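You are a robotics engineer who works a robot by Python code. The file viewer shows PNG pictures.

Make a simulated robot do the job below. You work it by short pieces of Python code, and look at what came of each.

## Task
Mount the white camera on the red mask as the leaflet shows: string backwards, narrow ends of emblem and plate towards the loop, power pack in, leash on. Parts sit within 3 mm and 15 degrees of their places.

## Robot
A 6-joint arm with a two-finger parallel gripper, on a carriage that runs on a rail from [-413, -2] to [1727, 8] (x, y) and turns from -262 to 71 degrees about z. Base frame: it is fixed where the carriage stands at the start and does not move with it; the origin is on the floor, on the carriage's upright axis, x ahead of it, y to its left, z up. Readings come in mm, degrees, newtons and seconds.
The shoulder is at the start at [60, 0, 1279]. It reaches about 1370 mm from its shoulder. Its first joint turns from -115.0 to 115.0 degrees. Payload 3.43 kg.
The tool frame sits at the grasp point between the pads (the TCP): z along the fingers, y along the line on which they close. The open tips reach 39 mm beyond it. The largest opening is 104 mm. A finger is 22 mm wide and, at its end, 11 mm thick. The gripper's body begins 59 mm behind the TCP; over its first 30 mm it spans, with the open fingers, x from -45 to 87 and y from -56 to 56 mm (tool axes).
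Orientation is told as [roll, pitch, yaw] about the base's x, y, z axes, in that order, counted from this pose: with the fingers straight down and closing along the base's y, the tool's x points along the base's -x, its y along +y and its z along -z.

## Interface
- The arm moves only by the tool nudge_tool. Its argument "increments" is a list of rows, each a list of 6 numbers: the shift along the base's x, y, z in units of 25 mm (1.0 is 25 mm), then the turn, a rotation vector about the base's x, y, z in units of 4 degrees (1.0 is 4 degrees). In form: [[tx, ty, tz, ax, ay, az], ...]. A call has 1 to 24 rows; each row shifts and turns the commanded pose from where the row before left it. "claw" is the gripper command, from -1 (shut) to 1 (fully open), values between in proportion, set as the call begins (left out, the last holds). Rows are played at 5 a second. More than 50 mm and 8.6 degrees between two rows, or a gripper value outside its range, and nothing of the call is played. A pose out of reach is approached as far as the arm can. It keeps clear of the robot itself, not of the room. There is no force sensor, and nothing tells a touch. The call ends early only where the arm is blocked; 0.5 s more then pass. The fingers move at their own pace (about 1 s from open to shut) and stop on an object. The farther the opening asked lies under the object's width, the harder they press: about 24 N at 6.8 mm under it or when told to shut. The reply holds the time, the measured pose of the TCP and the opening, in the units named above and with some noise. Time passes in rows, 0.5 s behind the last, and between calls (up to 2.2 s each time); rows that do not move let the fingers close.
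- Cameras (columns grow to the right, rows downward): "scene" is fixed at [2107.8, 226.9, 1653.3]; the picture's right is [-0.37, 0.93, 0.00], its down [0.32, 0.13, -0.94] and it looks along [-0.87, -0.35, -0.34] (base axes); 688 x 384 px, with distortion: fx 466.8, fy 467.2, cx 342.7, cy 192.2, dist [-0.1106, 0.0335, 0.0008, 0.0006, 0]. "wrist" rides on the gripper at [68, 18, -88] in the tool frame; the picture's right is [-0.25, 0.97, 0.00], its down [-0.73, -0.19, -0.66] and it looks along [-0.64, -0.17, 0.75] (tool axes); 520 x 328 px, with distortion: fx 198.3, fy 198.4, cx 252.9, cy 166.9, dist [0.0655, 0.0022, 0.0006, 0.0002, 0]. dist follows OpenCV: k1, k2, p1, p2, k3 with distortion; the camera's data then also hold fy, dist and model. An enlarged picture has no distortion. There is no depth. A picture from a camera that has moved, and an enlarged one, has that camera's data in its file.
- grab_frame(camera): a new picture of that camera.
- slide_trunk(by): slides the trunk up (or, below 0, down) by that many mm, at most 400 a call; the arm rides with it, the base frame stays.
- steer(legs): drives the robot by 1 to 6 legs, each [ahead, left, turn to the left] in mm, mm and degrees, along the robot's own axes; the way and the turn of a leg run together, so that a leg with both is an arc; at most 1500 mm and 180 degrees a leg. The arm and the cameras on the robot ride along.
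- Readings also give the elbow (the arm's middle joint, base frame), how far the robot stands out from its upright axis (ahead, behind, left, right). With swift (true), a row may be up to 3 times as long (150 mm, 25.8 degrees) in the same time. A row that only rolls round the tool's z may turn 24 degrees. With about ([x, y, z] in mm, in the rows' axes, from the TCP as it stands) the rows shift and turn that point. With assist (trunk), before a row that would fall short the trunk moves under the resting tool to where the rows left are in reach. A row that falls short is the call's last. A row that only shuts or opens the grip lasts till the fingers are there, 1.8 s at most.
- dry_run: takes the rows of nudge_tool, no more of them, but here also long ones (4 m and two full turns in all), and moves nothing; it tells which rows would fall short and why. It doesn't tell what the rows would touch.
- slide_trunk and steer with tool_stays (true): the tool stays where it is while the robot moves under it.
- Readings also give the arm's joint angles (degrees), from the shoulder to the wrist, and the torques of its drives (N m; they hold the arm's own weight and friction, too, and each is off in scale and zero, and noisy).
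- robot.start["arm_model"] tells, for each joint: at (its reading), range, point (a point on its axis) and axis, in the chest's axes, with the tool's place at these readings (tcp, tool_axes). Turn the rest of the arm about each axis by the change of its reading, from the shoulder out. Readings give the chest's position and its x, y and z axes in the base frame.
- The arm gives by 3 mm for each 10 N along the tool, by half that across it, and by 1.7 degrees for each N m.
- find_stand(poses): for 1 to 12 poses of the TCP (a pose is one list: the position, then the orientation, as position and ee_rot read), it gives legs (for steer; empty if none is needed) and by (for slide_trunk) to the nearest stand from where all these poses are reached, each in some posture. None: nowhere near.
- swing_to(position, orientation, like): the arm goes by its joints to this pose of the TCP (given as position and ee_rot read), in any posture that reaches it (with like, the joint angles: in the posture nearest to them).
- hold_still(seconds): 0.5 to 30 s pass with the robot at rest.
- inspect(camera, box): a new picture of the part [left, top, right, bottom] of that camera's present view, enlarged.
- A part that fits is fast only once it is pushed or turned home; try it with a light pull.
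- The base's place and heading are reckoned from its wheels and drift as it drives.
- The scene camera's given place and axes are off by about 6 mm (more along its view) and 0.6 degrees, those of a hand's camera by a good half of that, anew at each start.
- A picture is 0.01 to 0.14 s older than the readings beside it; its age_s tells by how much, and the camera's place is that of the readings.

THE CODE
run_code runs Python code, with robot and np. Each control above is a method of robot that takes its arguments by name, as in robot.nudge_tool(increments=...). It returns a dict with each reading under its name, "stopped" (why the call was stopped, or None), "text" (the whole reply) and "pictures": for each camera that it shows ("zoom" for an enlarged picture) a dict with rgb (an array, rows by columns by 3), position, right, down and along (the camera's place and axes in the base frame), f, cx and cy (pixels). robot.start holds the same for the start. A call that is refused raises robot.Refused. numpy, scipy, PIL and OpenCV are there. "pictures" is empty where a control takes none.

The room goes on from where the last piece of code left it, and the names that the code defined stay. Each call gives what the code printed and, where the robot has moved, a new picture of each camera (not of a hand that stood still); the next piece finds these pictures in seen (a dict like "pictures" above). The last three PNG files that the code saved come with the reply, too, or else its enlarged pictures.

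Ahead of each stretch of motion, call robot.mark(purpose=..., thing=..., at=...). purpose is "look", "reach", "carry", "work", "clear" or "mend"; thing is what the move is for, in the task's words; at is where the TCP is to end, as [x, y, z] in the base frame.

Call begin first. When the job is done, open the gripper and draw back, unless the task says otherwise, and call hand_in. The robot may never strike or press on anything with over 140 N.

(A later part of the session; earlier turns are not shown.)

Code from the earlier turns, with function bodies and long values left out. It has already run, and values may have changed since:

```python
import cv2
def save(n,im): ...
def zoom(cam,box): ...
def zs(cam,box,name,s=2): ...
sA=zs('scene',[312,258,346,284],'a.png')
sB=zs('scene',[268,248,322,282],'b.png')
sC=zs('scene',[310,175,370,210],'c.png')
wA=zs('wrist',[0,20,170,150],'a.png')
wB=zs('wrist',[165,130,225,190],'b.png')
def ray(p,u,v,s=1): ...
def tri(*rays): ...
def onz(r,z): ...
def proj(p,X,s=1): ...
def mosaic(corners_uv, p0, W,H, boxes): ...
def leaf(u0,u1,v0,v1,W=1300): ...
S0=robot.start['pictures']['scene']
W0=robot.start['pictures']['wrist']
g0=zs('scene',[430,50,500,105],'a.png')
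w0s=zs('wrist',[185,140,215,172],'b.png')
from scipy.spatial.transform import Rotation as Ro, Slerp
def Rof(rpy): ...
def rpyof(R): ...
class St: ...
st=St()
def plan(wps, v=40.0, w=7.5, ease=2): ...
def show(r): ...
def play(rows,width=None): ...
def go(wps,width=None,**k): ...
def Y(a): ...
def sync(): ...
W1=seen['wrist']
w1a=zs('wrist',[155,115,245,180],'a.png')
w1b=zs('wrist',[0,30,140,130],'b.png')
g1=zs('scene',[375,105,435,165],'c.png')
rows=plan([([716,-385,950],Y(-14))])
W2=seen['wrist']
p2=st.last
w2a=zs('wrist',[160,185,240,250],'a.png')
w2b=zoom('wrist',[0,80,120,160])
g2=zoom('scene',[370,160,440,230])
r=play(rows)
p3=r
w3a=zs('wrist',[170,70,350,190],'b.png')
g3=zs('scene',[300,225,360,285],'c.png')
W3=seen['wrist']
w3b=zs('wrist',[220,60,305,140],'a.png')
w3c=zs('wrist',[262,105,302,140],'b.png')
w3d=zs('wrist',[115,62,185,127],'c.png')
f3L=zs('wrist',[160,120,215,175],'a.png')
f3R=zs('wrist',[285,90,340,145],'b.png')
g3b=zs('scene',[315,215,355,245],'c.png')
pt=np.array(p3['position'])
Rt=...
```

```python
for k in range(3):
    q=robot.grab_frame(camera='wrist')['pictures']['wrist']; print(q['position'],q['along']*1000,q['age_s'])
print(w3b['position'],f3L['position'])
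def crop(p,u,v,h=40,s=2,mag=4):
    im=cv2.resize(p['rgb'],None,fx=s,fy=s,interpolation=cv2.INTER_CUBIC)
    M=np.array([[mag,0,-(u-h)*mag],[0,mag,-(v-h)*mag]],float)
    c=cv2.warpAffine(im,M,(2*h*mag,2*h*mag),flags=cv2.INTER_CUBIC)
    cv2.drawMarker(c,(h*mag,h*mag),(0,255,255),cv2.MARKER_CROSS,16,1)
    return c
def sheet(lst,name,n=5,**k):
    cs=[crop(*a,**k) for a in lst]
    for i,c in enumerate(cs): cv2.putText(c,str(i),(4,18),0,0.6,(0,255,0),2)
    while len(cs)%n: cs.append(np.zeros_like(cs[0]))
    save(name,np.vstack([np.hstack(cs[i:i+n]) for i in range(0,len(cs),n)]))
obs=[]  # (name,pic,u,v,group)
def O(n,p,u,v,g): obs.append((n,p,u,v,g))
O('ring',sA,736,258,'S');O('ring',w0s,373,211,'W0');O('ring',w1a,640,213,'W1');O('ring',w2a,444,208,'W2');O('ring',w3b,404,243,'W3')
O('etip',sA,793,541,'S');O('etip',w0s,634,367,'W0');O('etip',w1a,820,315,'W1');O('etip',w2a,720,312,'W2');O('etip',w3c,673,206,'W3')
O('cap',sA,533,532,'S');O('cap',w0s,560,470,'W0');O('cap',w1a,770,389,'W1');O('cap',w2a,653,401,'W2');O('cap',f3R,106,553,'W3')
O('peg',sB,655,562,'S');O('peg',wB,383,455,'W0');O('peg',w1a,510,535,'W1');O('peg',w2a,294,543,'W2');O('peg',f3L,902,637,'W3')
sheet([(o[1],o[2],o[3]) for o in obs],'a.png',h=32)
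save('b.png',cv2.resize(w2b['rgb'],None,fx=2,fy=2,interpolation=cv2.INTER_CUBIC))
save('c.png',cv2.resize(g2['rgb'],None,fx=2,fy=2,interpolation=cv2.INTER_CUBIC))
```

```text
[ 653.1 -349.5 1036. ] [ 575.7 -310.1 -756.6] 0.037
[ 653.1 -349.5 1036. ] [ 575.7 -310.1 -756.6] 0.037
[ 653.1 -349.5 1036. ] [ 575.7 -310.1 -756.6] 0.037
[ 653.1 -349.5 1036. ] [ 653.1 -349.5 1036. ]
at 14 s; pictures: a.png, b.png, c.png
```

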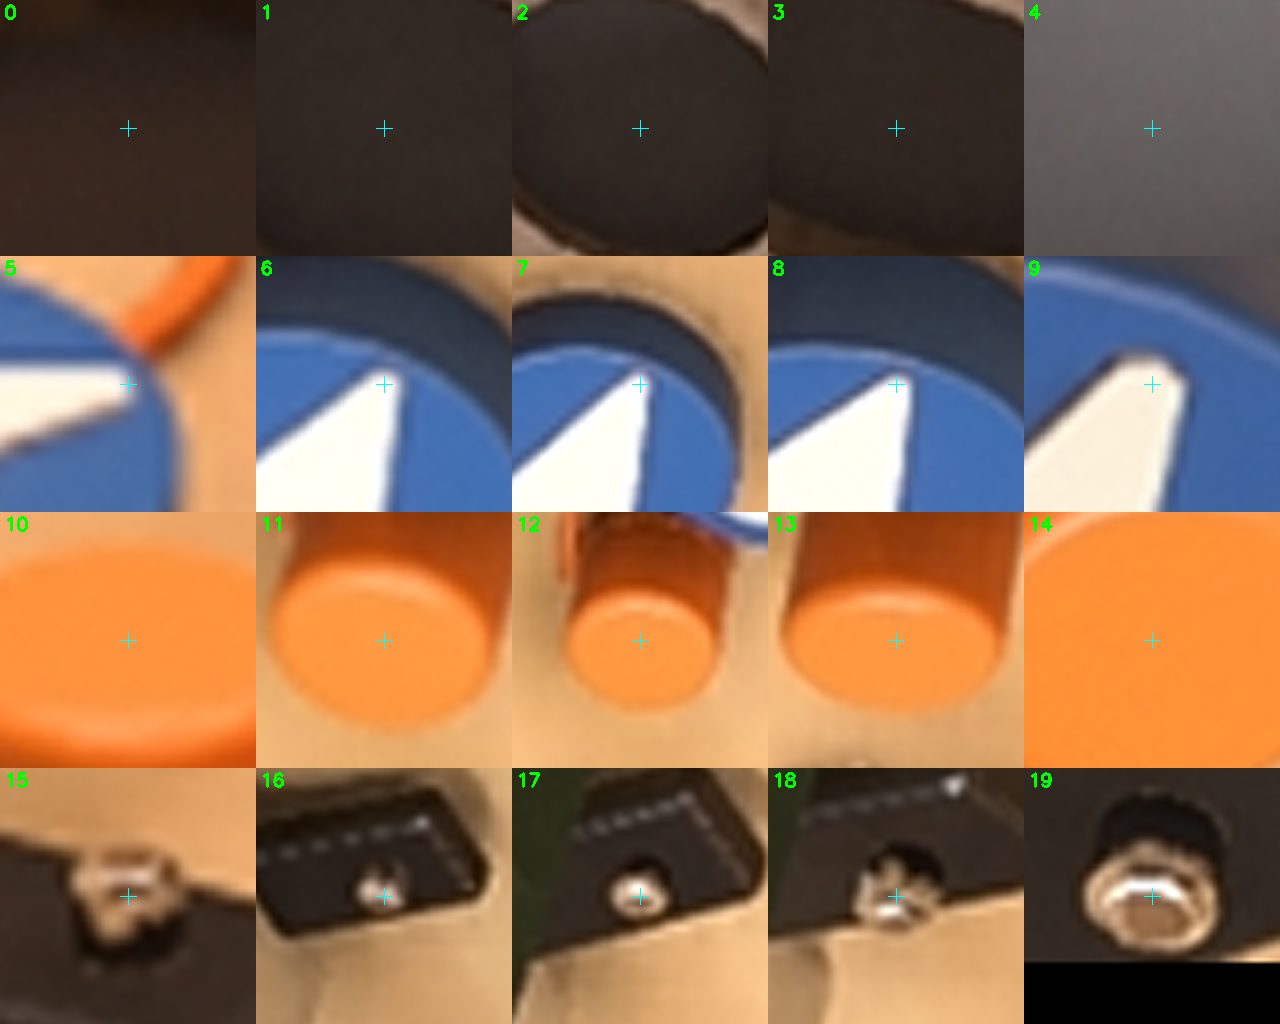

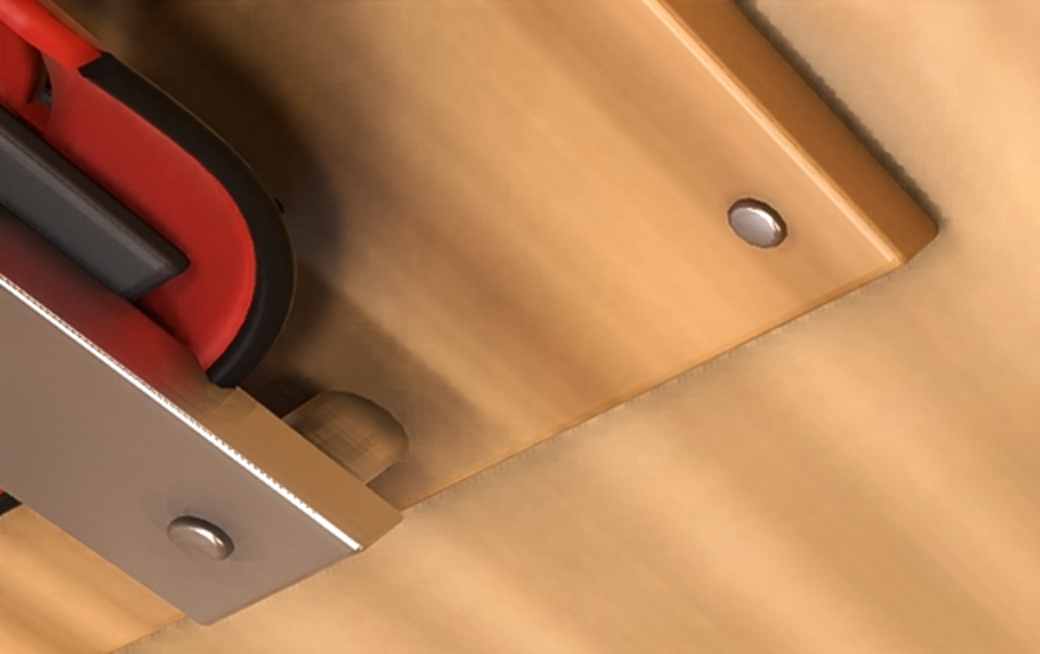

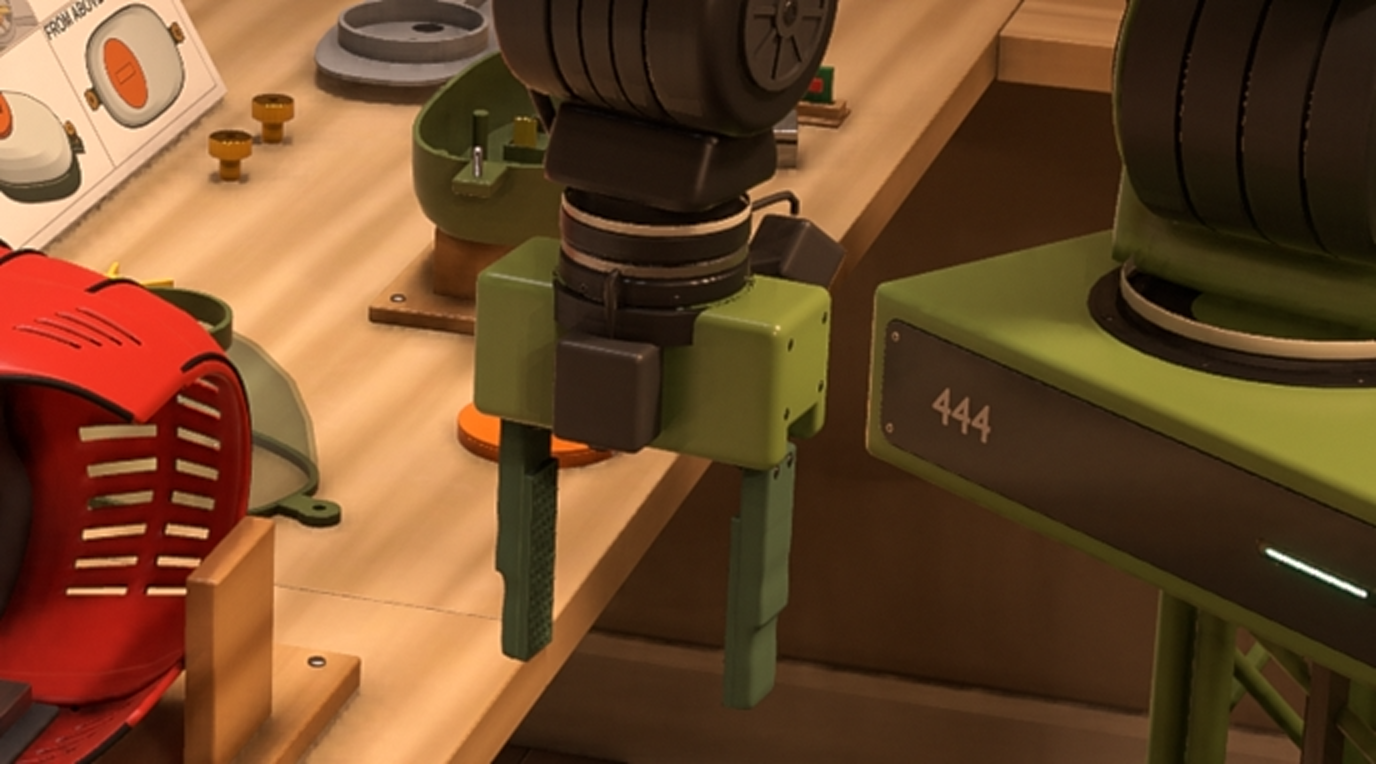

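```python
from scipy.optimize import least_squares
O('stud',sC,626,256,'S');O('stud',wA,482,492,'W0');O('stud',w1b,186,269,'W1')
O('riv1',sC,247,246,'S');O('riv1',wA,436,585,'W0');O('riv1',w1b,151,521,'W1')
O('riv2',sC,353,261,'S');O('riv2',wA,468,574,'W0');O('riv2',w1b,209,487,'W1')
O('scA',g3b,1157,670,'S');O('scA',w2b,757,223,'W2');O('scA',wA,864,398,'W0')
O('scB',g3,400,104,'S');O('scB',w1b,631,401,'W1')
O('scC',g3b,612,396,'S');O('scC',w2b,200,538,'W2');O('scC',w1b,819,308,'W1');O('scC',wA,726,461,'W0')
O('scD',g2,317,661,'S');O('scD',wA,618,20,'W0')
O('hole',sB,989,180,'S');O('hole',w3d,512,398,'W3')
fobs=[] # (pic,u,v,cam,group,sx,sy,width)
def FO(p,u,v,cam,g,sx,sy,w): fobs.append((p,u,v,cam,g,sx,sy,w))
FO(f3L,524,107,'w','W3',1,-1,72);FO(f3L,684,407,'w','W3',-1,-1,72);FO(f3R,387,136,'w','W3',1,1,72)
FO(wB,236,1,'w','W0',1,-1,104.1);FO(wB,393,258,'w','W0',-1,-1,104.1)
FO(g3b,422,478,'s','W3',-1,-1,72);FO(g3b,511,430,'s','W3',1,-1,72);FO(g3b,835,609,'s','W3',-1,1,72)
FO(g2,526,661,'s','W2',-1,-1,72);FO(g2,552,645,'s','W2',1,-1,72);FO(g2,724,702,'s','W2',-1,1,72)
FO(g1,528,634,'s','W1',-1,-1,72);FO(g1,559,618,'s','W1',1,-1,72);FO(g1,769,668,'s','W1',-1,1,72)
FO(g0,405,758,'s','W0',-1,-1,104.1)
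views={'W0':(W0,robot.start),'W1':(W1,{'position':[540.8,-187.1,1223.1],'ee_rot':[0.1,-0.1,-8.4]}),'W2':(W2,p2),'W3':(W3,p3)}
def camR(p):
    M=np.stack([p['right'],p['down'],p['along']],1); u,s,vt=np.linalg.svd(M); return u@vt
def nominal():
    ts=[];rs=[]
    for g,(pic,rd) in views.items():
        Rt=Rof(rd['ee_rot']); ts.append(Rt.T@(pic['position']-np.array(rd['position']))); rs.append(Rt.T@camR(pic))
    return np.array(ts),Ro.from_matrix(rs).mean().as_matrix()
def rv(v): return Ro.from_rotvec(np.radians(v)).as_matrix()
def nrm(p,u,v,s=2):
    u=(u+0.5)/s-0.5; v=(v+0.5)/s-0.5
    return np.array([(u-p['cx'])/p['f'],(v-p['cy'])/p['f']])
class Cal: pass
cal=Cal()
OLD=('W0','W1')
def BA(sig_t=0.35,sig_r=0.03,verbose=True):
    ts,NR=nominal(); Nt=(ts.sum(0)+np.array([68,18,-88.])*3)/(len(ts)+3)
    names=sorted({o[0] for o in obs}); gs=list(views)
    X0=[]
    for n in names:
        X0.append(tri(*[ray(o[1],o[2],o[3],2) for o in obs if o[0]==n])[0] if sum(o[0]==n for o in obs)>1 else np.zeros(3))
    x0=np.r_[np.zeros(6+6+3+3),np.zeros(6*len(gs)),np.ravel(X0)]
    base={}
    for g in gs:
        pic=views[g][0]; Rt=camR(pic)@NR.T; base[g]=(pic['position']-Rt@Nt,Rt)
    SR=camR(S0)
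    def unpack(x):
        Ct=Nt+x[0:3]; CR=NR@rv(x[3:6]); Sp=S0['position']+SR@x[6:9]; SRr=SR@rv(x[9:12])
        tool={}
        for i,g in enumerate(gs):
            d=x[18+6*i:24+6*i]; p,R=base[g]; p=p+d[:3]; R=rv(d[3:])@R
            if g in OLD:
                Q=rv([0,0,x[14]]); p=Q@p+np.array([x[12],x[13],0]); R=Q@R
            tool[g]=(p,R)
        X=dict(zip(names,x[18+6*len(gs):].reshape(-1,3)))
        return Ct,CR,Sp,SRr,tool,X
    def res(x,detail=False):
        Ct,CR,Sp,SRr,tool,X=unpack(x); r=[];D=[]
        def e(p,u,v,cp,cR,P,sg,lab):
            c=cR.T@(P-cp); d=(c[:2]/c[2]-nrm(p,u,v))*p['f']*2
            r.extend(d/sg); D.append((lab,d.round(1),round(float(np.linalg.norm(d)/p['f']/2*c[2]),2)))
        for n,p,u,v,g in obs:
            if g=='S': e(p,u,v,Sp,SRr,X[n],1.2,(n,g))
            else: tp,tR=tool[g]; e(p,u,v,tp+tR@Ct,tR@CR,X[n],1.2,(n,g))
        for p,u,v,cam,g,sx,sy,w in fobs:
            tp,tR=tool[g]; P=tp+tR@np.array([sx*(10.7+x[15]),sy*(w/2+0.3+x[16]),39+x[17]])
            if cam=='s': e(p,u,v,Sp,SRr,P,2.5,('f',cam,g,sx,sy))
            else: e(p,u,v,tp+tR@Ct,tR@CR,P,2.5,('f',cam,g,sx,sy))
        r.extend(x[0:3]/3.5); r.extend(x[3:6]/0.35); r.extend(x[6:9]/np.array([6,6,10])); r.extend(x[9:12]/0.6)
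        r.extend(x[12:15]/np.array([2,2,0.4])); r.extend(x[15:18]/np.array([0.7,0.5,0.5]))
        for i in range(len(gs)):
            d=x[18+6*i:24+6*i]; r.extend(d[:3]/sig_t); r.extend(d[3:]/sig_r)
        return D if detail else np.array(r)
    s=least_squares(res,x0,loss='soft_l1',f_scale=2.,x_scale='jac')
    cal.Nt,cal.NR=Nt,NR
    cal.Ct,cal.CR,cal.Sp,cal.SR,cal.tool,cal.X=unpack(s.x); cal.x=s.x
    cov=np.linalg.inv(s.jac.T@s.jac); sd=np.sqrt(np.diag(cov))
    if verbose:
        print('cost',s.cost,'n',len(s.fun),len(x0)); print('wrist',s.x[:6],sd[:6]); print('scene',s.x[6:12],sd[6:12]); print('old',s.x[12:15],'finger',s.x[15:18])
        for i,g in enumerate(gs): print(g,s.x[18+6*i:24+6*i],cal.tool[g][0],views[g][1]['position'])
        for i,n in enumerate(names): print(n,cal.X[n],sd[18+6*len(gs)+3*i:][:3])
        for d in res(s.x,True):
            if np.abs(d[1]).max()>2.5: print(d)
BA()
```

```text
cost 136.31411924051753 n 156 78
wrist [-2.72  3.08  9.28  0.09  0.1  -0.3 ] [0.36 0.29 0.68 0.11 0.11 0.13]
scene [-6.96 20.53 -8.18 -0.08 -0.26  0.15] [4.12 5.49 2.41 0.18 0.14 0.09]
old [-1.08  1.33  0.02] finger [-0.09  0.56 -0.18]
W0 [-0.03 -0.01 -0.22 -0.01  0.02  0.01] [ 394.2   -18.52 1396.34] [395.3, -18.9, 1397.2]
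W1 [-0.    0.05  0.04  0.01 -0.01 -0.01] [ 539.72 -185.32 1222.53] [540.8, -187.1, 1223.1]
W2 [-0.26  0.35  0.25  0.   -0.02 -0.  ] [ 540.96 -185.64  963.07] [542.1, -186.6, 963.6]
W3 [ 0.27 -0.39 -0.04  0.    0.    0.01] [ 715.05 -383.46  948.4 ] [714.4, -383.5, 948.6]
cap [ 804.9  -387.71  787.99] [0.55 0.52 0.75]
etip [ 786.92 -361.15  782.98] [0.53 0.5  0.74]
hole [ 686.6  -506.07  786.98] [0.56 0.63 0.84]
peg [ 825.28 -498.52  787.37] [0.61 0.62 0.79]
ring [ 730.8  -392.89  786.34] [0.51 0.48 0.71]
riv1 [ 472.66 -551.18  997.31] [0.74 0.71 1.06]
riv2 [ 472.43 -529.3   997.08] [0.71 0.68 1.03]
scA [ 507.47 -387.97  790.3 ] [0.5  0.65 0.91]
scB [ 508.5  -598.48  790.96] [0.74 0.98 1.27]
scC [ 508.09 -483.16  823.1 ] [0.52 0.72 0.97]
scD [ 282.19 -388.85  791.64] [0.78 1.15 1.55]
stud [ 437.93 -487.96  992.05] [0.67 0.7  1.04]
(('cap', 'W1'), array([0. , 3.2]), 1.03)
(('f', 'w', 'W3', 1, -1), array([10. , -8.4]), 0.73)
(('f', 'w', 'W3', -1, -1), array([  5.4, -13. ]), 0.87)
(('f', 'w', 'W0', 1, -1), array([-19.9,  37.1]), 2.62)
(('f', 'w', 'W0', -1, -1), array([-15.9,  40.3]), 2.97)
(('f', 's', 'W3', -1, -1), array([-0. ,  2.7]), 0.39)
(('f', 's', 'W2', 1, -1), array([-0. , -2.7]), 0.97)
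(('f', 's', 'W2', -1, 1), array([-2.1,  4.2]), 1.62)
(('f', 's', 'W1', -1, 1), array([-0.3,  2.6]), 0.74)
(('f', 's', 'W0', -1, -1), array([ -2.2, -13.5]), 3.76)
at 14 s; pictures: none, as the robot has not moved
```

```python
def BA(sig_t=0.35,sig_r=0.03,verbose=True,pts=True):
    ts,NR=nominal(); Nt=(ts.sum(0)+np.array([68,18,-88.])*3)/(len(ts)+3)
    names=sorted({o[0] for o in obs}); gs=list(views); ws=sorted({f[7] for f in fobs})
    X0=[tri(*[ray(o[1],o[2],o[3],2) for o in obs if o[0]==n])[0] for n in names]
    if hasattr(cal,'X'): X0=[cal.X.get(n,x) for n,x in zip(names,X0)]
    B=18+len(ws)
    x0=np.r_[np.zeros(B),np.zeros(6*len(gs)),np.ravel(X0)]
    base={}
    for g in gs:
        pic=views[g][0]; Rt=camR(pic)@NR.T; base[g]=(pic['position']-Rt@Nt,Rt)
    SR=camR(S0)
    def unpack(x):
        Ct=Nt+x[0:3]; CR=NR@rv(x[3:6]); Sp=S0['position']+SR@x[6:9]; SRr=SR@rv(x[9:12])
        tool={}
        for i,g in enumerate(gs):
            d=x[B+6*i:B+6+6*i]; p,R=base[g]; p=p+d[:3]; R=rv(d[3:])@R
            if g in OLD:
                Q=rv([0,0,x[14]]); p=Q@p+np.array([x[12],x[13],0]); R=Q@R
            tool[g]=(p,R)
        X=dict(zip(names,x[B+6*len(gs):].reshape(-1,3)))
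        return Ct,CR,Sp,SRr,tool,X
    def res(x,detail=False):
        Ct,CR,Sp,SRr,tool,X=unpack(x); r=[];D=[]
        def e(p,u,v,cp,cR,P,sg,lab):
            c=cR.T@(P-cp); d=(c[:2]/c[2]-nrm(p,u,v))*p['f']*2
            r.extend(d/sg)
            if detail: D.append((lab,d.round(1),round(float(np.linalg.norm(d)/p['f']/2*c[2]),2)))
        for n,p,u,v,g in obs:
            if g=='S': e(p,u,v,Sp,SRr,X[n],1.2,(n,g))
            else: tp,tR=tool[g]; e(p,u,v,tp+tR@Ct,tR@CR,X[n],1.2,(n,g))
        for p,u,v,cam,g,sx,sy,w in fobs:
            tp,tR=tool[g]; P=tp+tR@np.array([sx*(10.7+x[15]),sy*(w/2+0.3+x[16]),39+x[18+ws.index(w)]])
            if cam=='s': e(p,u,v,Sp,SRr,P,2.5,('f',cam,g,sx,sy))
            else: e(p,u,v,tp+tR@Ct,tR@CR,P,2.5,('f',cam,g,sx,sy))
        r.extend(x[0:3]/3.5); r.extend(x[3:6]/0.35); r.extend(x[6:9]/np.array([6,6,10])); r.extend(x[9:12]/0.6)
        r.extend(x[12:15]/np.array([2,2,0.4])); r.extend(x[15:18]/np.array([0.7,0.5,0.5]))
        r.extend([x[18+i]/(0.5 if w>103 else 30) for i,w in enumerate(ws)])
        for i in range(len(gs)):
            d=x[B+6*i:B+6+6*i]; r.extend(d[:3]/sig_t); r.extend(d[3:]/sig_r)
        return D if detail else np.array(r)
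    s=least_squares(res,x0,loss='soft_l1',f_scale=2.,x_scale='jac')
    cal.Nt,cal.NR=Nt,NR
    cal.Ct,cal.CR,cal.Sp,cal.SR,cal.tool,cal.X=unpack(s.x); cal.x=s.x; cal.tip={w:39+s.x[18+i] for i,w in enumerate(ws)}
    cov=np.linalg.inv(s.jac.T@s.jac); sd=np.sqrt(np.diag(cov))
    if verbose:
        print('cost',s.cost,'n',len(s.fun),len(x0)); print('wrist',s.x[:6],sd[:6]); print('scene',s.x[6:12],sd[6:12]); print('old',s.x[12:15],'finger',s.x[15:17],'tips',ws,39+s.x[18:B],sd[18:B])
        for i,g in enumerate(gs): print(g,s.x[B+6*i:B+6+6*i],cal.tool[g][0],views[g][1]['position'])
        if pts:
            for i,n in enumerate(names): print(n,cal.X[n],sd[B+6*len(gs)+3*i:][:3])
        for d in res(s.x,True):
            if np.abs(d[1]).max()>2.5: print(d)
BA()
```

```text
cost 29.846429624556986 n 158 80
wrist [-2.73  3.02  5.05 -0.04  0.14 -0.06] [0.31 0.26 0.63 0.1  0.1  0.1 ]
scene [-9.68  6.06 -5.69 -0.41 -0.16  0.14] [3.89 4.28 2.24 0.14 0.13 0.08]
old [-1.55  0.76  0.02] finger [-0.02  0.52] tips [72, 104.1] [33.22 38.88] [0.56 0.5 ]
W0 [-0.05 -0.06 -0.03 -0.01  0.03  0.  ] [ 393.71  -19.17 1396.53] [395.3, -18.9, 1397.2]
W1 [ 0.01  0.08 -0.23  0.02 -0.01 -0.01] [ 539.24 -185.9  1222.26] [540.8, -187.1, 1223.1]
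W2 [ 0.03  0.33  0.39 -0.   -0.03  0.01] [ 541.25 -185.67  963.21] [542.1, -186.6, 963.6]
W3 [-0.01 -0.33 -0.08 -0.01  0.01  0.01] [ 714.78 -383.4   948.37] [714.4, -383.5, 948.6]
cap [ 804.66 -387.53  793.78] [0.5  0.49 0.76]
etip [ 786.84 -361.03  788.78] [0.49 0.48 0.75]
hole [ 686.65 -505.25  791.94] [0.49 0.61 0.82]
peg [ 824.8  -498.12  792.89] [0.54 0.58 0.79]
ring [ 730.82 -392.51  791.83] [0.45 0.47 0.73]
riv1 [ 472.09 -550.68 1000.81] [0.61 0.69 0.89]
riv2 [ 471.93 -528.82 1000.65] [0.59 0.67 0.86]
scA [ 508.01 -387.23  794.75] [0.43 0.62 0.84]
scB [ 508.45 -597.54  794.7 ] [0.67 0.97 1.11]
scC [ 508.25 -482.39  827.22] [0.44 0.71 0.86]
scD [ 282.68 -387.91  794.75] [0.76 1.1  1.34]
stud [ 437.61 -487.46  995.56] [0.57 0.69 0.87]
(('cap', 'W1'), array([0.1, 3.1]), 1.0)
(('f', 's', 'W3', 1, -1), array([ 0.9, -3.2]), 0.48)
(('f', 's', 'W2', 1, -1), array([-0., -5.]), 1.77)
(('f', 's', 'W2', -1, 1), array([-2.,  3.]), 1.22)
at 14 s; pictures: none, as the robot has not moved
```

```python
def toolof(p):
    Rt=camR(p)@cal.NR.T; return p['position']-Rt@cal.Nt,Rt
def C(p,g=None):
    q=dict(p)
    if np.linalg.norm(p['position']-S0['position'])<1: pos,R=cal.Sp,cal.SR
    else:
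        tp,tR=cal.tool[g] if g in cal.tool else toolof(p); pos=tp+tR@cal.Ct; R=tR@cal.CR
    q['position']=pos; q['right'],q['down'],q['along']=R.T
    return q
def CT(p):  # wrist picture in tool coordinates
    q=dict(p); q['position']=cal.Ct; q['right'],q['down'],q['along']=cal.CR.T; return q
def rr(p,u,v,g=None): return ray(C(p,g),u,v,2)
def circ(c,r,n=90,R=np.eye(3)):
    a=np.linspace(0,2*np.pi,n); return np.array(c)+np.stack([r*np.cos(a),r*np.sin(a),0*a],1)@R.T
def over(p,curves,name=None,s=2,cp=None):
    im=cv2.resize(p['rgb'],None,fx=s,fy=s,interpolation=cv2.INTER_CUBIC).copy()
    cols=[(0,255,255),(0,255,0),(255,0,255),(255,255,0),(80,80,255),(255,255,255)]
    for i,cv in enumerate(curves):
        uv=proj(cp if cp is not None else C(p),cv,s)
        if len(uv)==1: cv2.drawMarker(im,tuple(int(round(a)) for a in uv[0]),cols[i%6],cv2.MARKER_CROSS,14,1)
        else: cv2.polylines(im,[np.round(uv*16).astype(np.int32)],False,cols[i%6],1,cv2.LINE_AA,4)
    if name: save(name,im)
    return im
X=cal.X
em=onz(rr(w3c,600,320,'W3'),X['etip'][2]-0.3); print('emblem',em,onz(rr(sA,709,558),X['etip'][2]-0.3))
print('string end',tri(rr(w3c,331,533,'W3'),rr(w2a,627,362,'W2')))
rg=X['ring']; cp_=X['cap']; ZT=777.5
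cur=[circ(rg,12.2),circ(rg,19.5),circ(rg-[0,0,3.5],25.3),circ([rg[0],rg[1],ZT],25.3),circ(em,11.2),circ([em[0],em[1],ZT],11.2),circ(cp_,6),circ([cp_[0],cp_[1],ZT],6)]
over(sA,cur,'a.png'); over(w3b,cur,'b.png',cp=C(w3b,'W3')); im=over(w2a,cur,'c.png',cp=C(w2a,'W2'))
```

```text
emblem [ 792.81 -368.92  788.48] [ 793.99 -368.93  788.48]
string end (array([ 802.83, -394.58,  782.71]), [0.25, 0.25])
at 14 s; pictures: a.png, b.png, c.png
```

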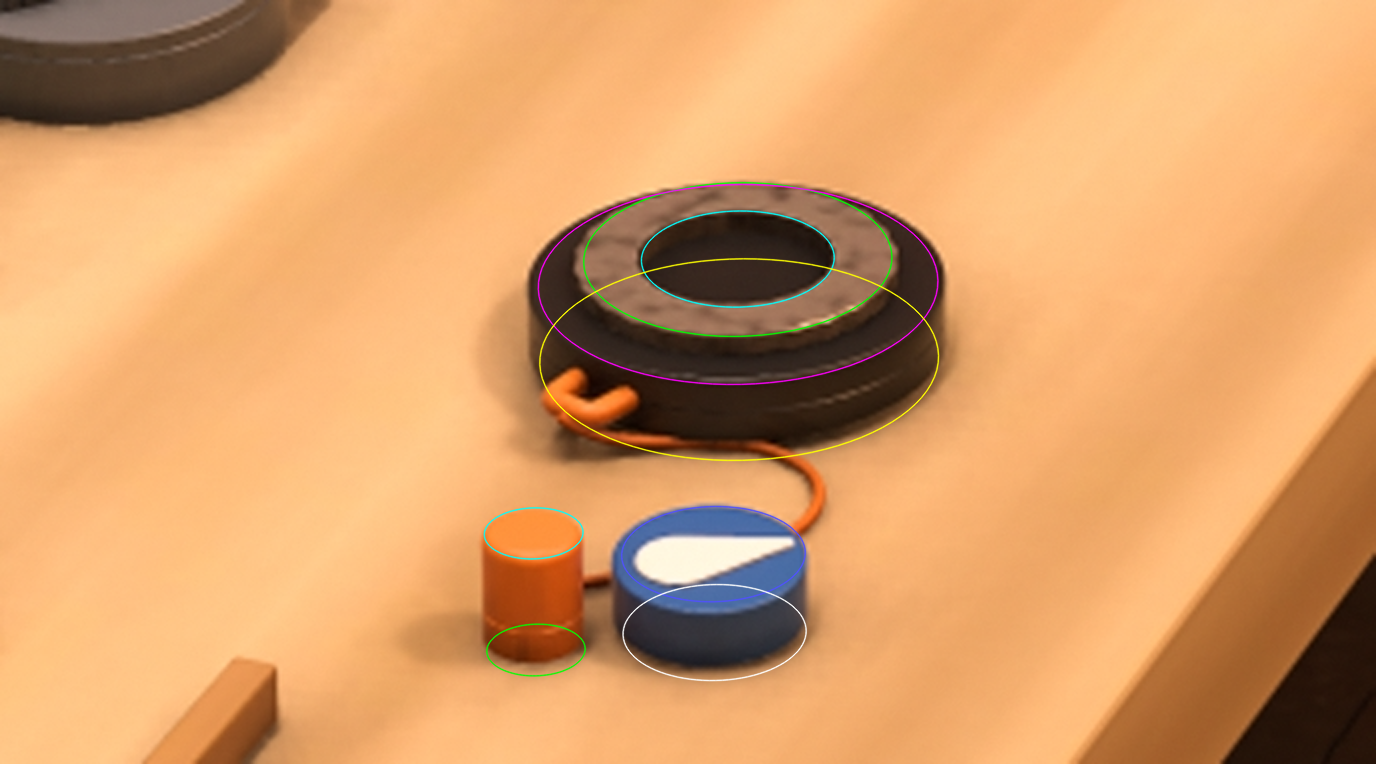

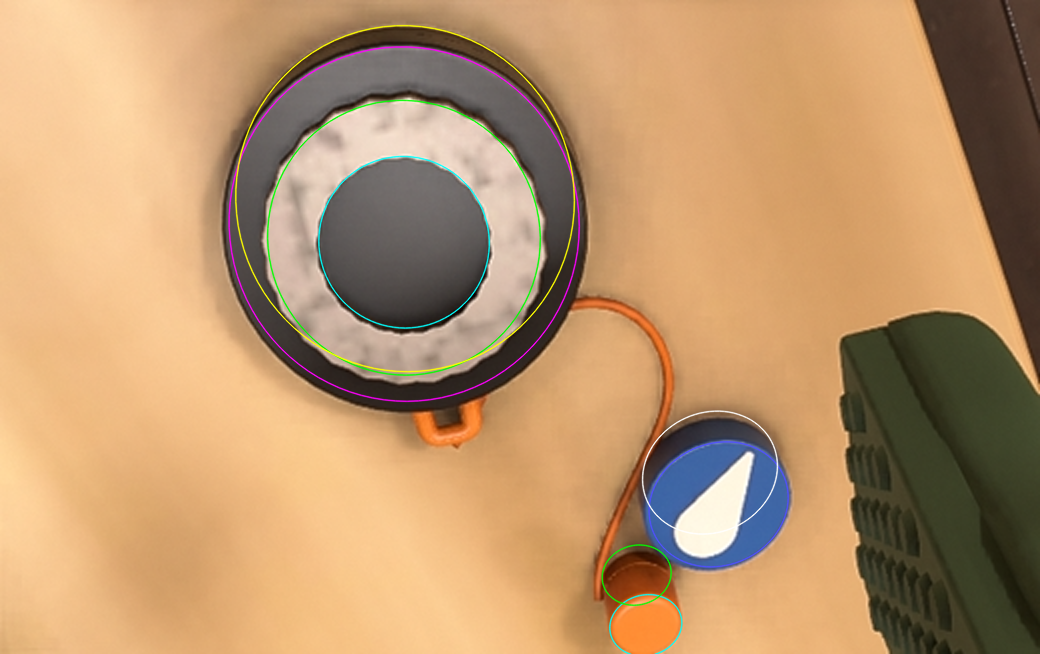

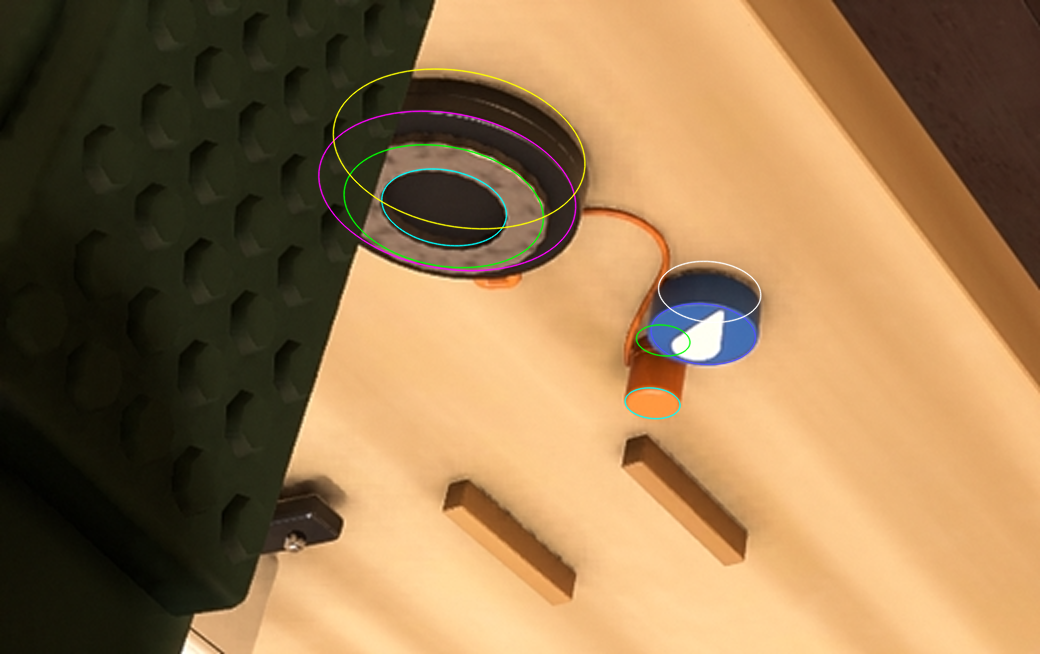

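```python
ZT=780.
print('strip end',tri(rr(w3a,579,455,'W3'),rr(sA,256,665)), onz(rr(w3a,579,455,'W3'),787))
rows=plan([([795,-388,885],Y(-50)),([805.7,-389.2,848],Y(-58))],v=30)
d=robot.dry_run(increments=rows)['text']; print(len(rows),d)
if 'every row' in d:
    robot.mark(purpose='reach',thing='orange leash cap',at=[805.7,-389.2,815])
    p4=play(rows,width=20)
    w4=zs('wrist',[215,85,305,165],'a.png'); W4=w4
    g4=zs('scene',[305,255,345,285],'b.png')
    print(toolof(w4)[0])
```

```text
strip end (array([ 832.95, -411.32,  785.74]), [0.29, 0.29]) [ 831.9 -410.7  787. ]
9 every row is in reach
t 15.8 pos [806.0, -389.2, 846.5] rot [0.1, 0.2, -57.8] w 19.6 stopped None
  cmd [ 805.7 -389.2  848. ] [  0.   0. -58.] q [-10.9, 49.9, 0.0, 98.9, 0.2, 31.5, 32.7] tau [0.47, -43.78, 0.3, -6.76, 0.09, -0.06, -0.03]
[ 805.44 -387.19  846.67]
at 16 s; pictures: scene, wrist, a.png, b.png
```

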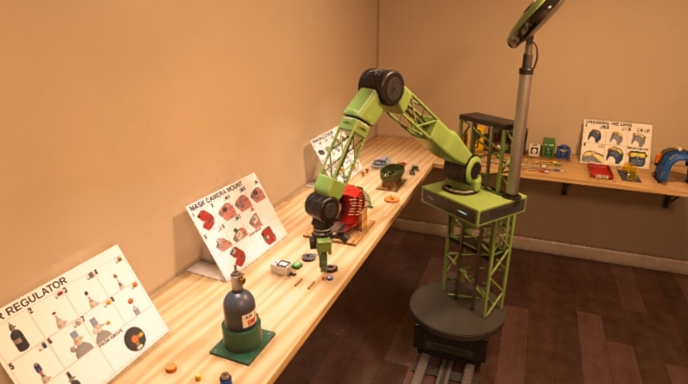

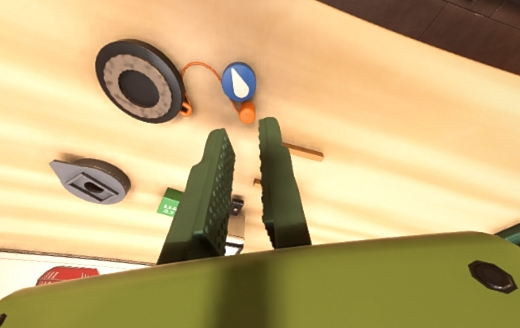

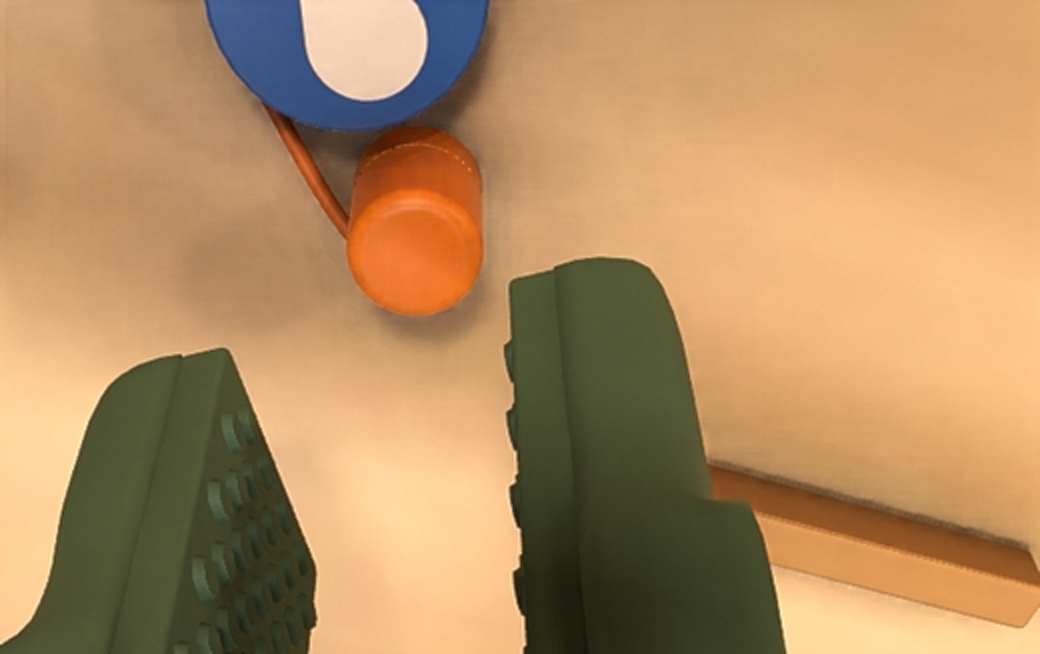

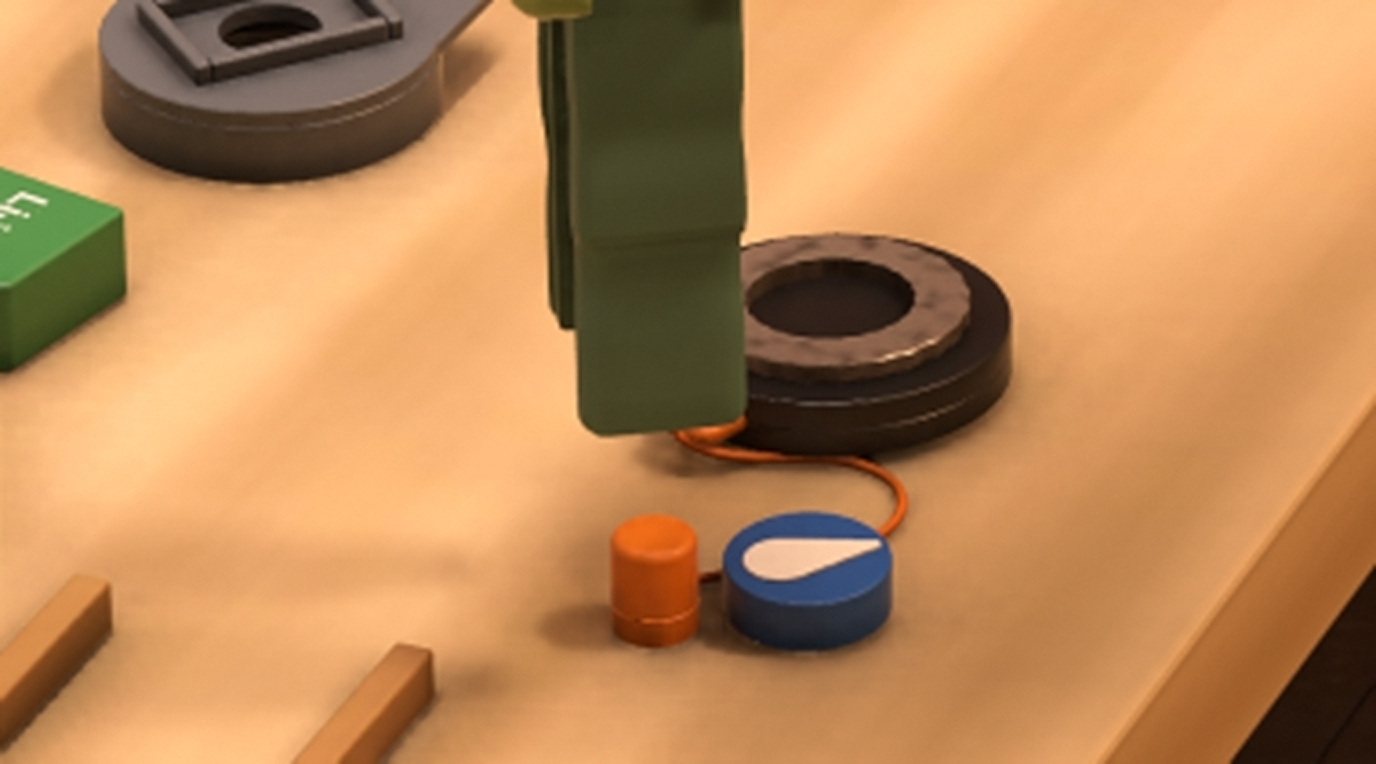

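```python
w4b=zs('wrist',[90,30,270,130],'a.png')
w4c=zs('wrist',[40,140,200,230],'b.png')
w4d=zs('wrist',[210,160,260,250],'c.png')
```

```text
at 16 s; pictures: a.png, b.png, c.png
```

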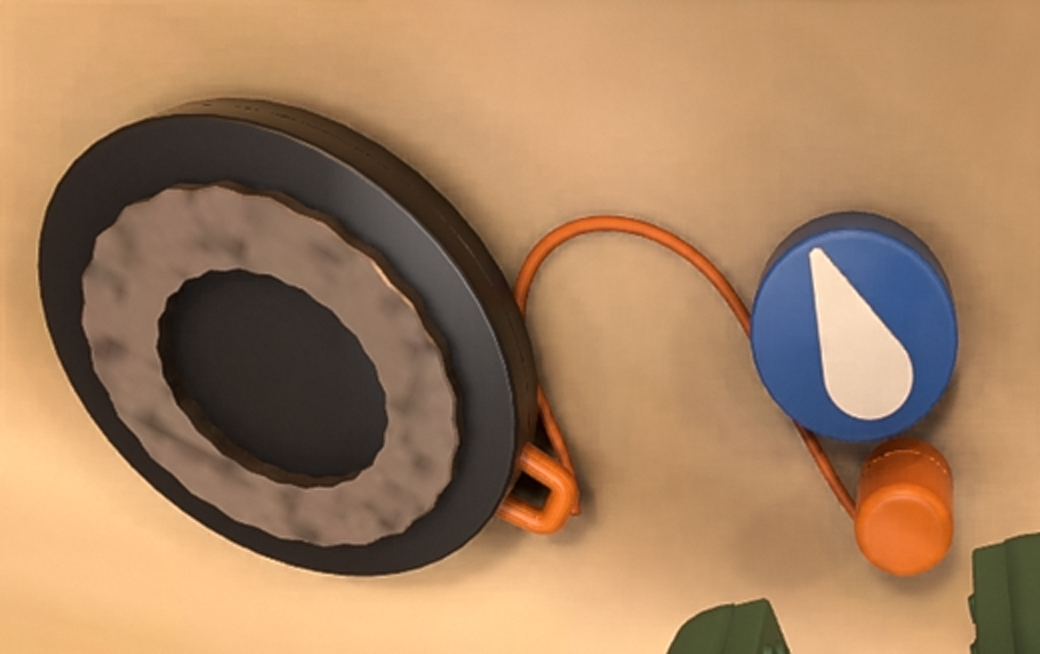

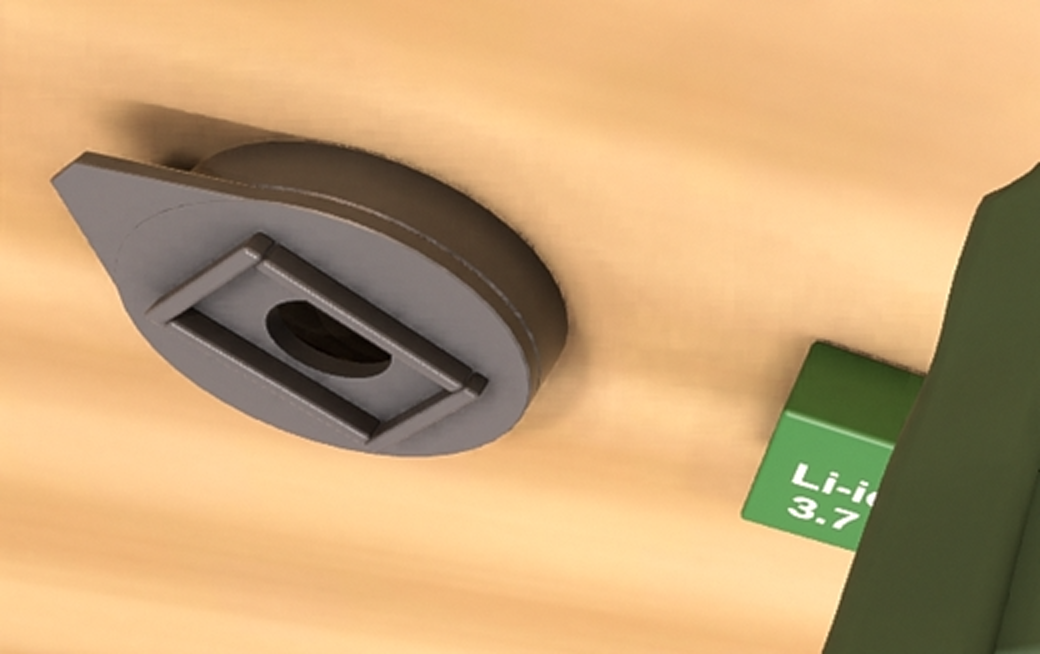

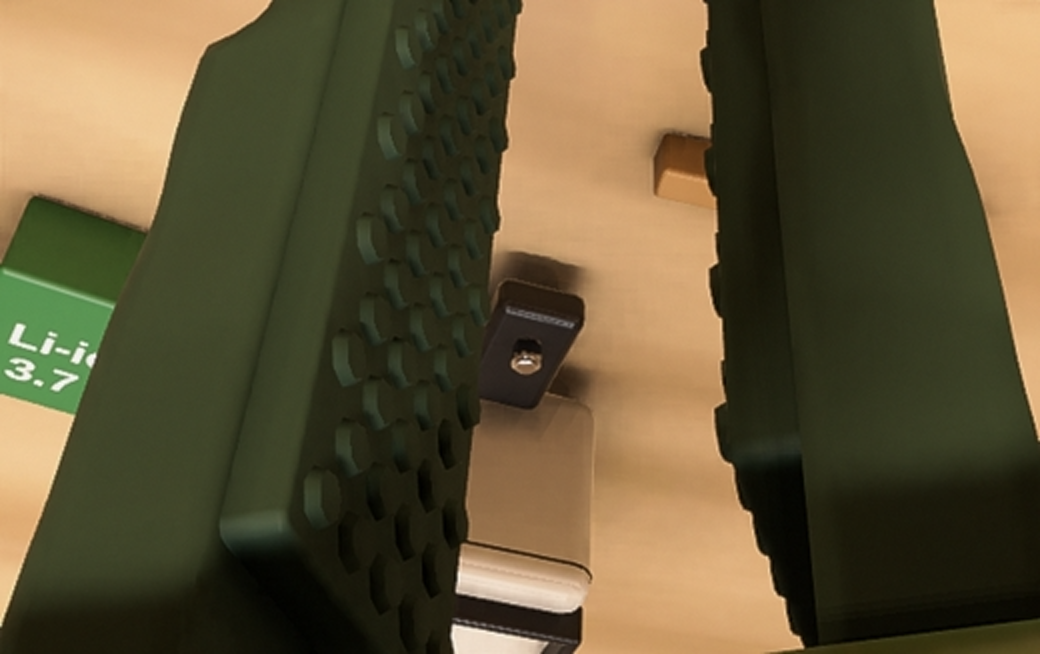

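```python
from scipy.ndimage import map_coordinates, gaussian_filter
def edges(p,cp,P,T,rng=5,sig=0.8,minc=4):
    # P points, T tangents (3D); returns edge pixels (1x coordinates), normals, weights
    im=gaussian_filter(p['rgb'].astype(float),(sig,sig,0))
    uv=proj(cp,P); t=proj(cp,P+0.05*T)-uv; t/=np.linalg.norm(t,axis=1)[:,None]; n=np.stack([t[:,1],-t[:,0]],1)
    s=np.arange(-rng,rng+.01,0.25); q=uv[:,None]+s[None,:,None]*n[:,None]
    prof=0
    for dt in (-1,0,1):
        qq=q+dt*t[:,None]
        prof=prof+np.stack([map_coordinates(im[...,c],[qq[...,1],qq[...,0]],order=1,mode='nearest') for c in range(3)],-1)/3
    g=np.linalg.norm(np.gradient(prof,0.25,axis=1),axis=2); g=gaussian_filter(g,(0,1.5))
    k=g.argmax(1); m=g.max(1); H,W=im.shape[:2]
    ok=(k>0)&(k<len(s)-1)&(m>minc)&(uv[:,0]>rng)&(uv[:,0]<W-rng)&(uv[:,1]>rng)&(uv[:,1]<H-rng)
    return uv+s[k][:,None]*n,n,ok
def fitcirc(p,cp,c,r,a0=0,a1=360,rng=(8,3,2),fixr=False,R=np.eye(3),arcs=None):
    c=np.array(c,float)
    a=np.radians(np.linspace(a0,a1,120)) if arcs is None else np.radians(np.concatenate([np.arange(u,v,2.) for u,v in arcs]))
    U=np.stack([np.cos(a),np.sin(a),0*a],1)@R.T; T=np.stack([-np.sin(a),np.cos(a),0*a],1)@R.T
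    for g in rng:
        e,n,ok=edges(p,cp,c+r*U,T,g)
        def f(x): return ((proj(cp,c+R@[x[0],x[1],0]+(r+(0 if fixr else x[2]))*U)-e)*n).sum(1)[ok]
        s=least_squares(f,[0,0,0.],loss='cauchy',f_scale=0.7); c=c+R@[s.x[0],s.x[1],0]; r=r+(0 if fixr else s.x[2])
    return c,r,float(np.median(np.abs(s.fun))),int(ok.sum())
def OC(name,p,g,c,r,**k):
    cp=C(p,g); c,r,e,n=fitcirc(p,cp,c,r,**k); u,v=proj(cp,c,2)[0]; print(name,g,c,round(r,2),round(e,2),n)
    obs[:]=[o for o in obs if not(o[0]==name and o[4]==g)]; O(name,p,u,v,g); return c,r
views['W4']=(w4,p4)
for p,g in ((sA,'S'),(w0s,'W0'),(w1a,'W1'),(w2a,'W2'),(w3b,'W3'),(w4b,'W4')): OC('ring',p,g,X['ring'],12.2)
O('etip',w4b,816,254,'W4');O('cap',w4,415,254,'W4');O('peg',w4d,526,361,'W4');O('hole',w4c,330,339,'W4')
FO(w4,228,347,'w','W4',1,-1,19.6);FO(w4,316,571,'w','W4',-1,-1,19.6);FO(w4,509,280,'w','W4',1,1,19.6)
BA(sig_t=0.6,sig_r=0.06)
```

```text
ring S [ 730.7  -392.87  791.83] 12.23 0.51 119
ring W0 [ 731.5  -392.99  791.83] 12.46 0.25 120
ring W1 [ 731.16 -392.8   791.83] 12.4 0.23 120
ring W2 [ 731.61 -393.25  791.83] 12.43 0.27 120
ring W3 [ 731.23 -392.77  791.83] 12.48 0.25 120
ring W4 [ 731.26 -392.2   791.83] 12.4 0.47 120
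cost 27.35951156856075 n 181 87
wrist [-3.07  2.93  5.13 -0.03  0.15 -0.04] [0.3  0.24 0.61 0.1  0.1  0.1 ]
scene [-9.56  4.37 -4.89 -0.47 -0.17  0.12] [3.52 4.05 2.44 0.13 0.12 0.09]
old [-0.89  0.72  0.  ] finger [-0.03  0.49] tips [19.6, 72, 104.1] [23.74 33.2  38.9 ] [0.58 0.56 0.5 ]
W0 [ 0.05 -0.07 -0.05 -0.01  0.07  0.02] [ 394.73  -19.38 1396.49] [395.3, -18.9, 1397.2]
W1 [-0.13  0.13 -0.27  0.03 -0.02 -0.02] [ 539.96 -186.12 1222.2 ] [540.8, -187.1, 1223.1]
W2 [ 0.02  0.46  0.42 -0.   -0.09  0.02] [ 541.5  -185.63  963.22] [542.1, -186.6, 963.6]
W3 [ 0.16 -0.13 -0.02 -0.01  0.01  0.02] [ 715.19 -383.31  948.42] [714.4, -383.5, 948.6]
W4 [-0.16 -0.32 -0.02  0.    0.01 -0.  ] [ 805.38 -387.76  846.63] [806.0, -389.2, 846.5]
cap [ 805.13 -387.31  793.87] [0.47 0.49 0.78]
etip [ 787.22 -360.91  788.97] [0.46 0.47 0.77]
hole [ 687.18 -505.13  791.88] [0.51 0.56 0.8 ]
peg [ 825.16 -497.9   793.05] [0.53 0.57 0.8 ]
ring [ 731.56 -392.52  792.31] [0.45 0.46 0.74]
riv1 [ 472.74 -550.54 1000.56] [0.69 0.7  0.89]
riv2 [ 472.59 -528.69 1000.42] [0.68 0.68 0.86]
scA [ 508.55 -387.13  794.61] [0.49 0.6  0.84]
scB [ 509.1  -597.31  794.48] [0.72 0.89 1.1 ]
scC [ 508.82 -482.27  827.04] [0.51 0.66 0.86]
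scD [ 283.37 -387.93  794.46] [0.82 1.04 1.3 ]
stud [ 438.3  -487.36  995.33] [0.67 0.7  0.87]
(('cap', 'W1'), array([0.4, 2.7]), 0.88)
(('f', 's', 'W3', 1, -1), array([ 0.9, -3.2]), 0.48)
(('f', 's', 'W2', 1, -1), array([ 0.5, -5.1]), 1.82)
(('f', 's', 'W2', -1, 1), array([-1.4,  2.8]), 1.07)
at 16 s; pictures: none, as the robot has not moved
```

```python
def tip(w): return 20.2+0.18*w
X=cal.X; rg=X['ring']
for z in (-2,-2.5,-3,-3.5):
    print(z,[np.r_[a[0][:2],a[1],a[2]] for a in (fitcirc(sA,C(sA),rg+[0,0,z],26.2,arcs=[(10,120)],rng=(3,2),fixr=True),fitcirc(w4b,C(w4b,'W4'),rg+[0,0,z],26.2,arcs=[(150,330)],rng=(5,3,2),fixr=True),fitcirc(w4b,C(w4b,'W4'),rg+[0,0,z],12.4,arcs=[(150,290)],rng=(2,2),fixr=True))])
def ZERO(n=1): return [[0.]*6]*n
def grip(w): return play(ZERO(1),width=w)
off=cal.tool['W4'][0]-st.p; print(off)
robot.mark(purpose='reach',thing='orange leash cap',at=[806.2,-389,808.7])
go([(np.array([806.2,-389.0,808.7])-off,Y(-58))],v=14)
p5=grip(4)
w5=zs('wrist',[215,105,295,175],'a.png')
g5=zs('scene',[310,260,346,286],'b.png')
print(toolof(w5)[0])
```

```text
numpy/_core/fromnumeric.py:3860: RuntimeWarning: Mean of empty slice.
  return _methods._mean(a, axis=axis, dtype=dtype,
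numpy/_core/_methods.py:144: RuntimeWarning: invalid value encountered in scalar divide
  ret = ret.dtype.type(ret / rcount)
-2 [array([ 731.75, -392.32,   26.2 ,    0.15]), array([ 732.6 , -391.27,   26.2 ,    0.23]), array([ 731.49, -392.73,   12.4 ,     nan])]
-2.5 [array([ 732.2 , -392.06,   26.2 ,    0.24]), array([ 732.31, -391.62,   26.2 ,    0.24]), array([ 732.02, -392.15,   12.4 ,    0.18])]
-3 [array([ 731.4 , -392.39,   26.2 ,    0.19]), array([ 732.06, -391.99,   26.2 ,    0.25]), array([ 731.77, -392.44,   12.4 ,    0.22])]
-3.5 [array([ 730.6 , -392.73,   26.2 ,    0.16]), array([ 731.87, -392.37,   26.2 ,    0.35]), array([ 731.51, -392.73,   12.4 ,    0.18])]
[-0.32  1.44 -1.37]
t 17.1 pos [804.2, -389.9, 809.2] rot [0.1, 0.2, -57.8] w 19.6 stopped None
  cmd [ 806.52 -390.44  810.07] [  0.   0. -58.] q [-10.8, 52.4, 0.0, 99.0, 0.2, 28.8, 32.4] tau [0.4, -45.61, -0.13, -6.26, 0.06, 0.02, 0.0]
t 17.6 pos [804.1, -389.9, 809.3] rot [0.1, 0.2, -57.8] w 12.1 stopped None
  cmd [ 806.52 -390.44  810.07] [  0.   0. -58.] q [-10.8, 52.4, 0.0, 99.0, 0.2, 28.8, 32.4] tau [0.01, -44.97, 0.3, -6.38, -0.03, -0.01, -0.01]
[ 804.23 -388.72  809.71]
at 18 s; pictures: scene, wrist, a.png, b.png
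```

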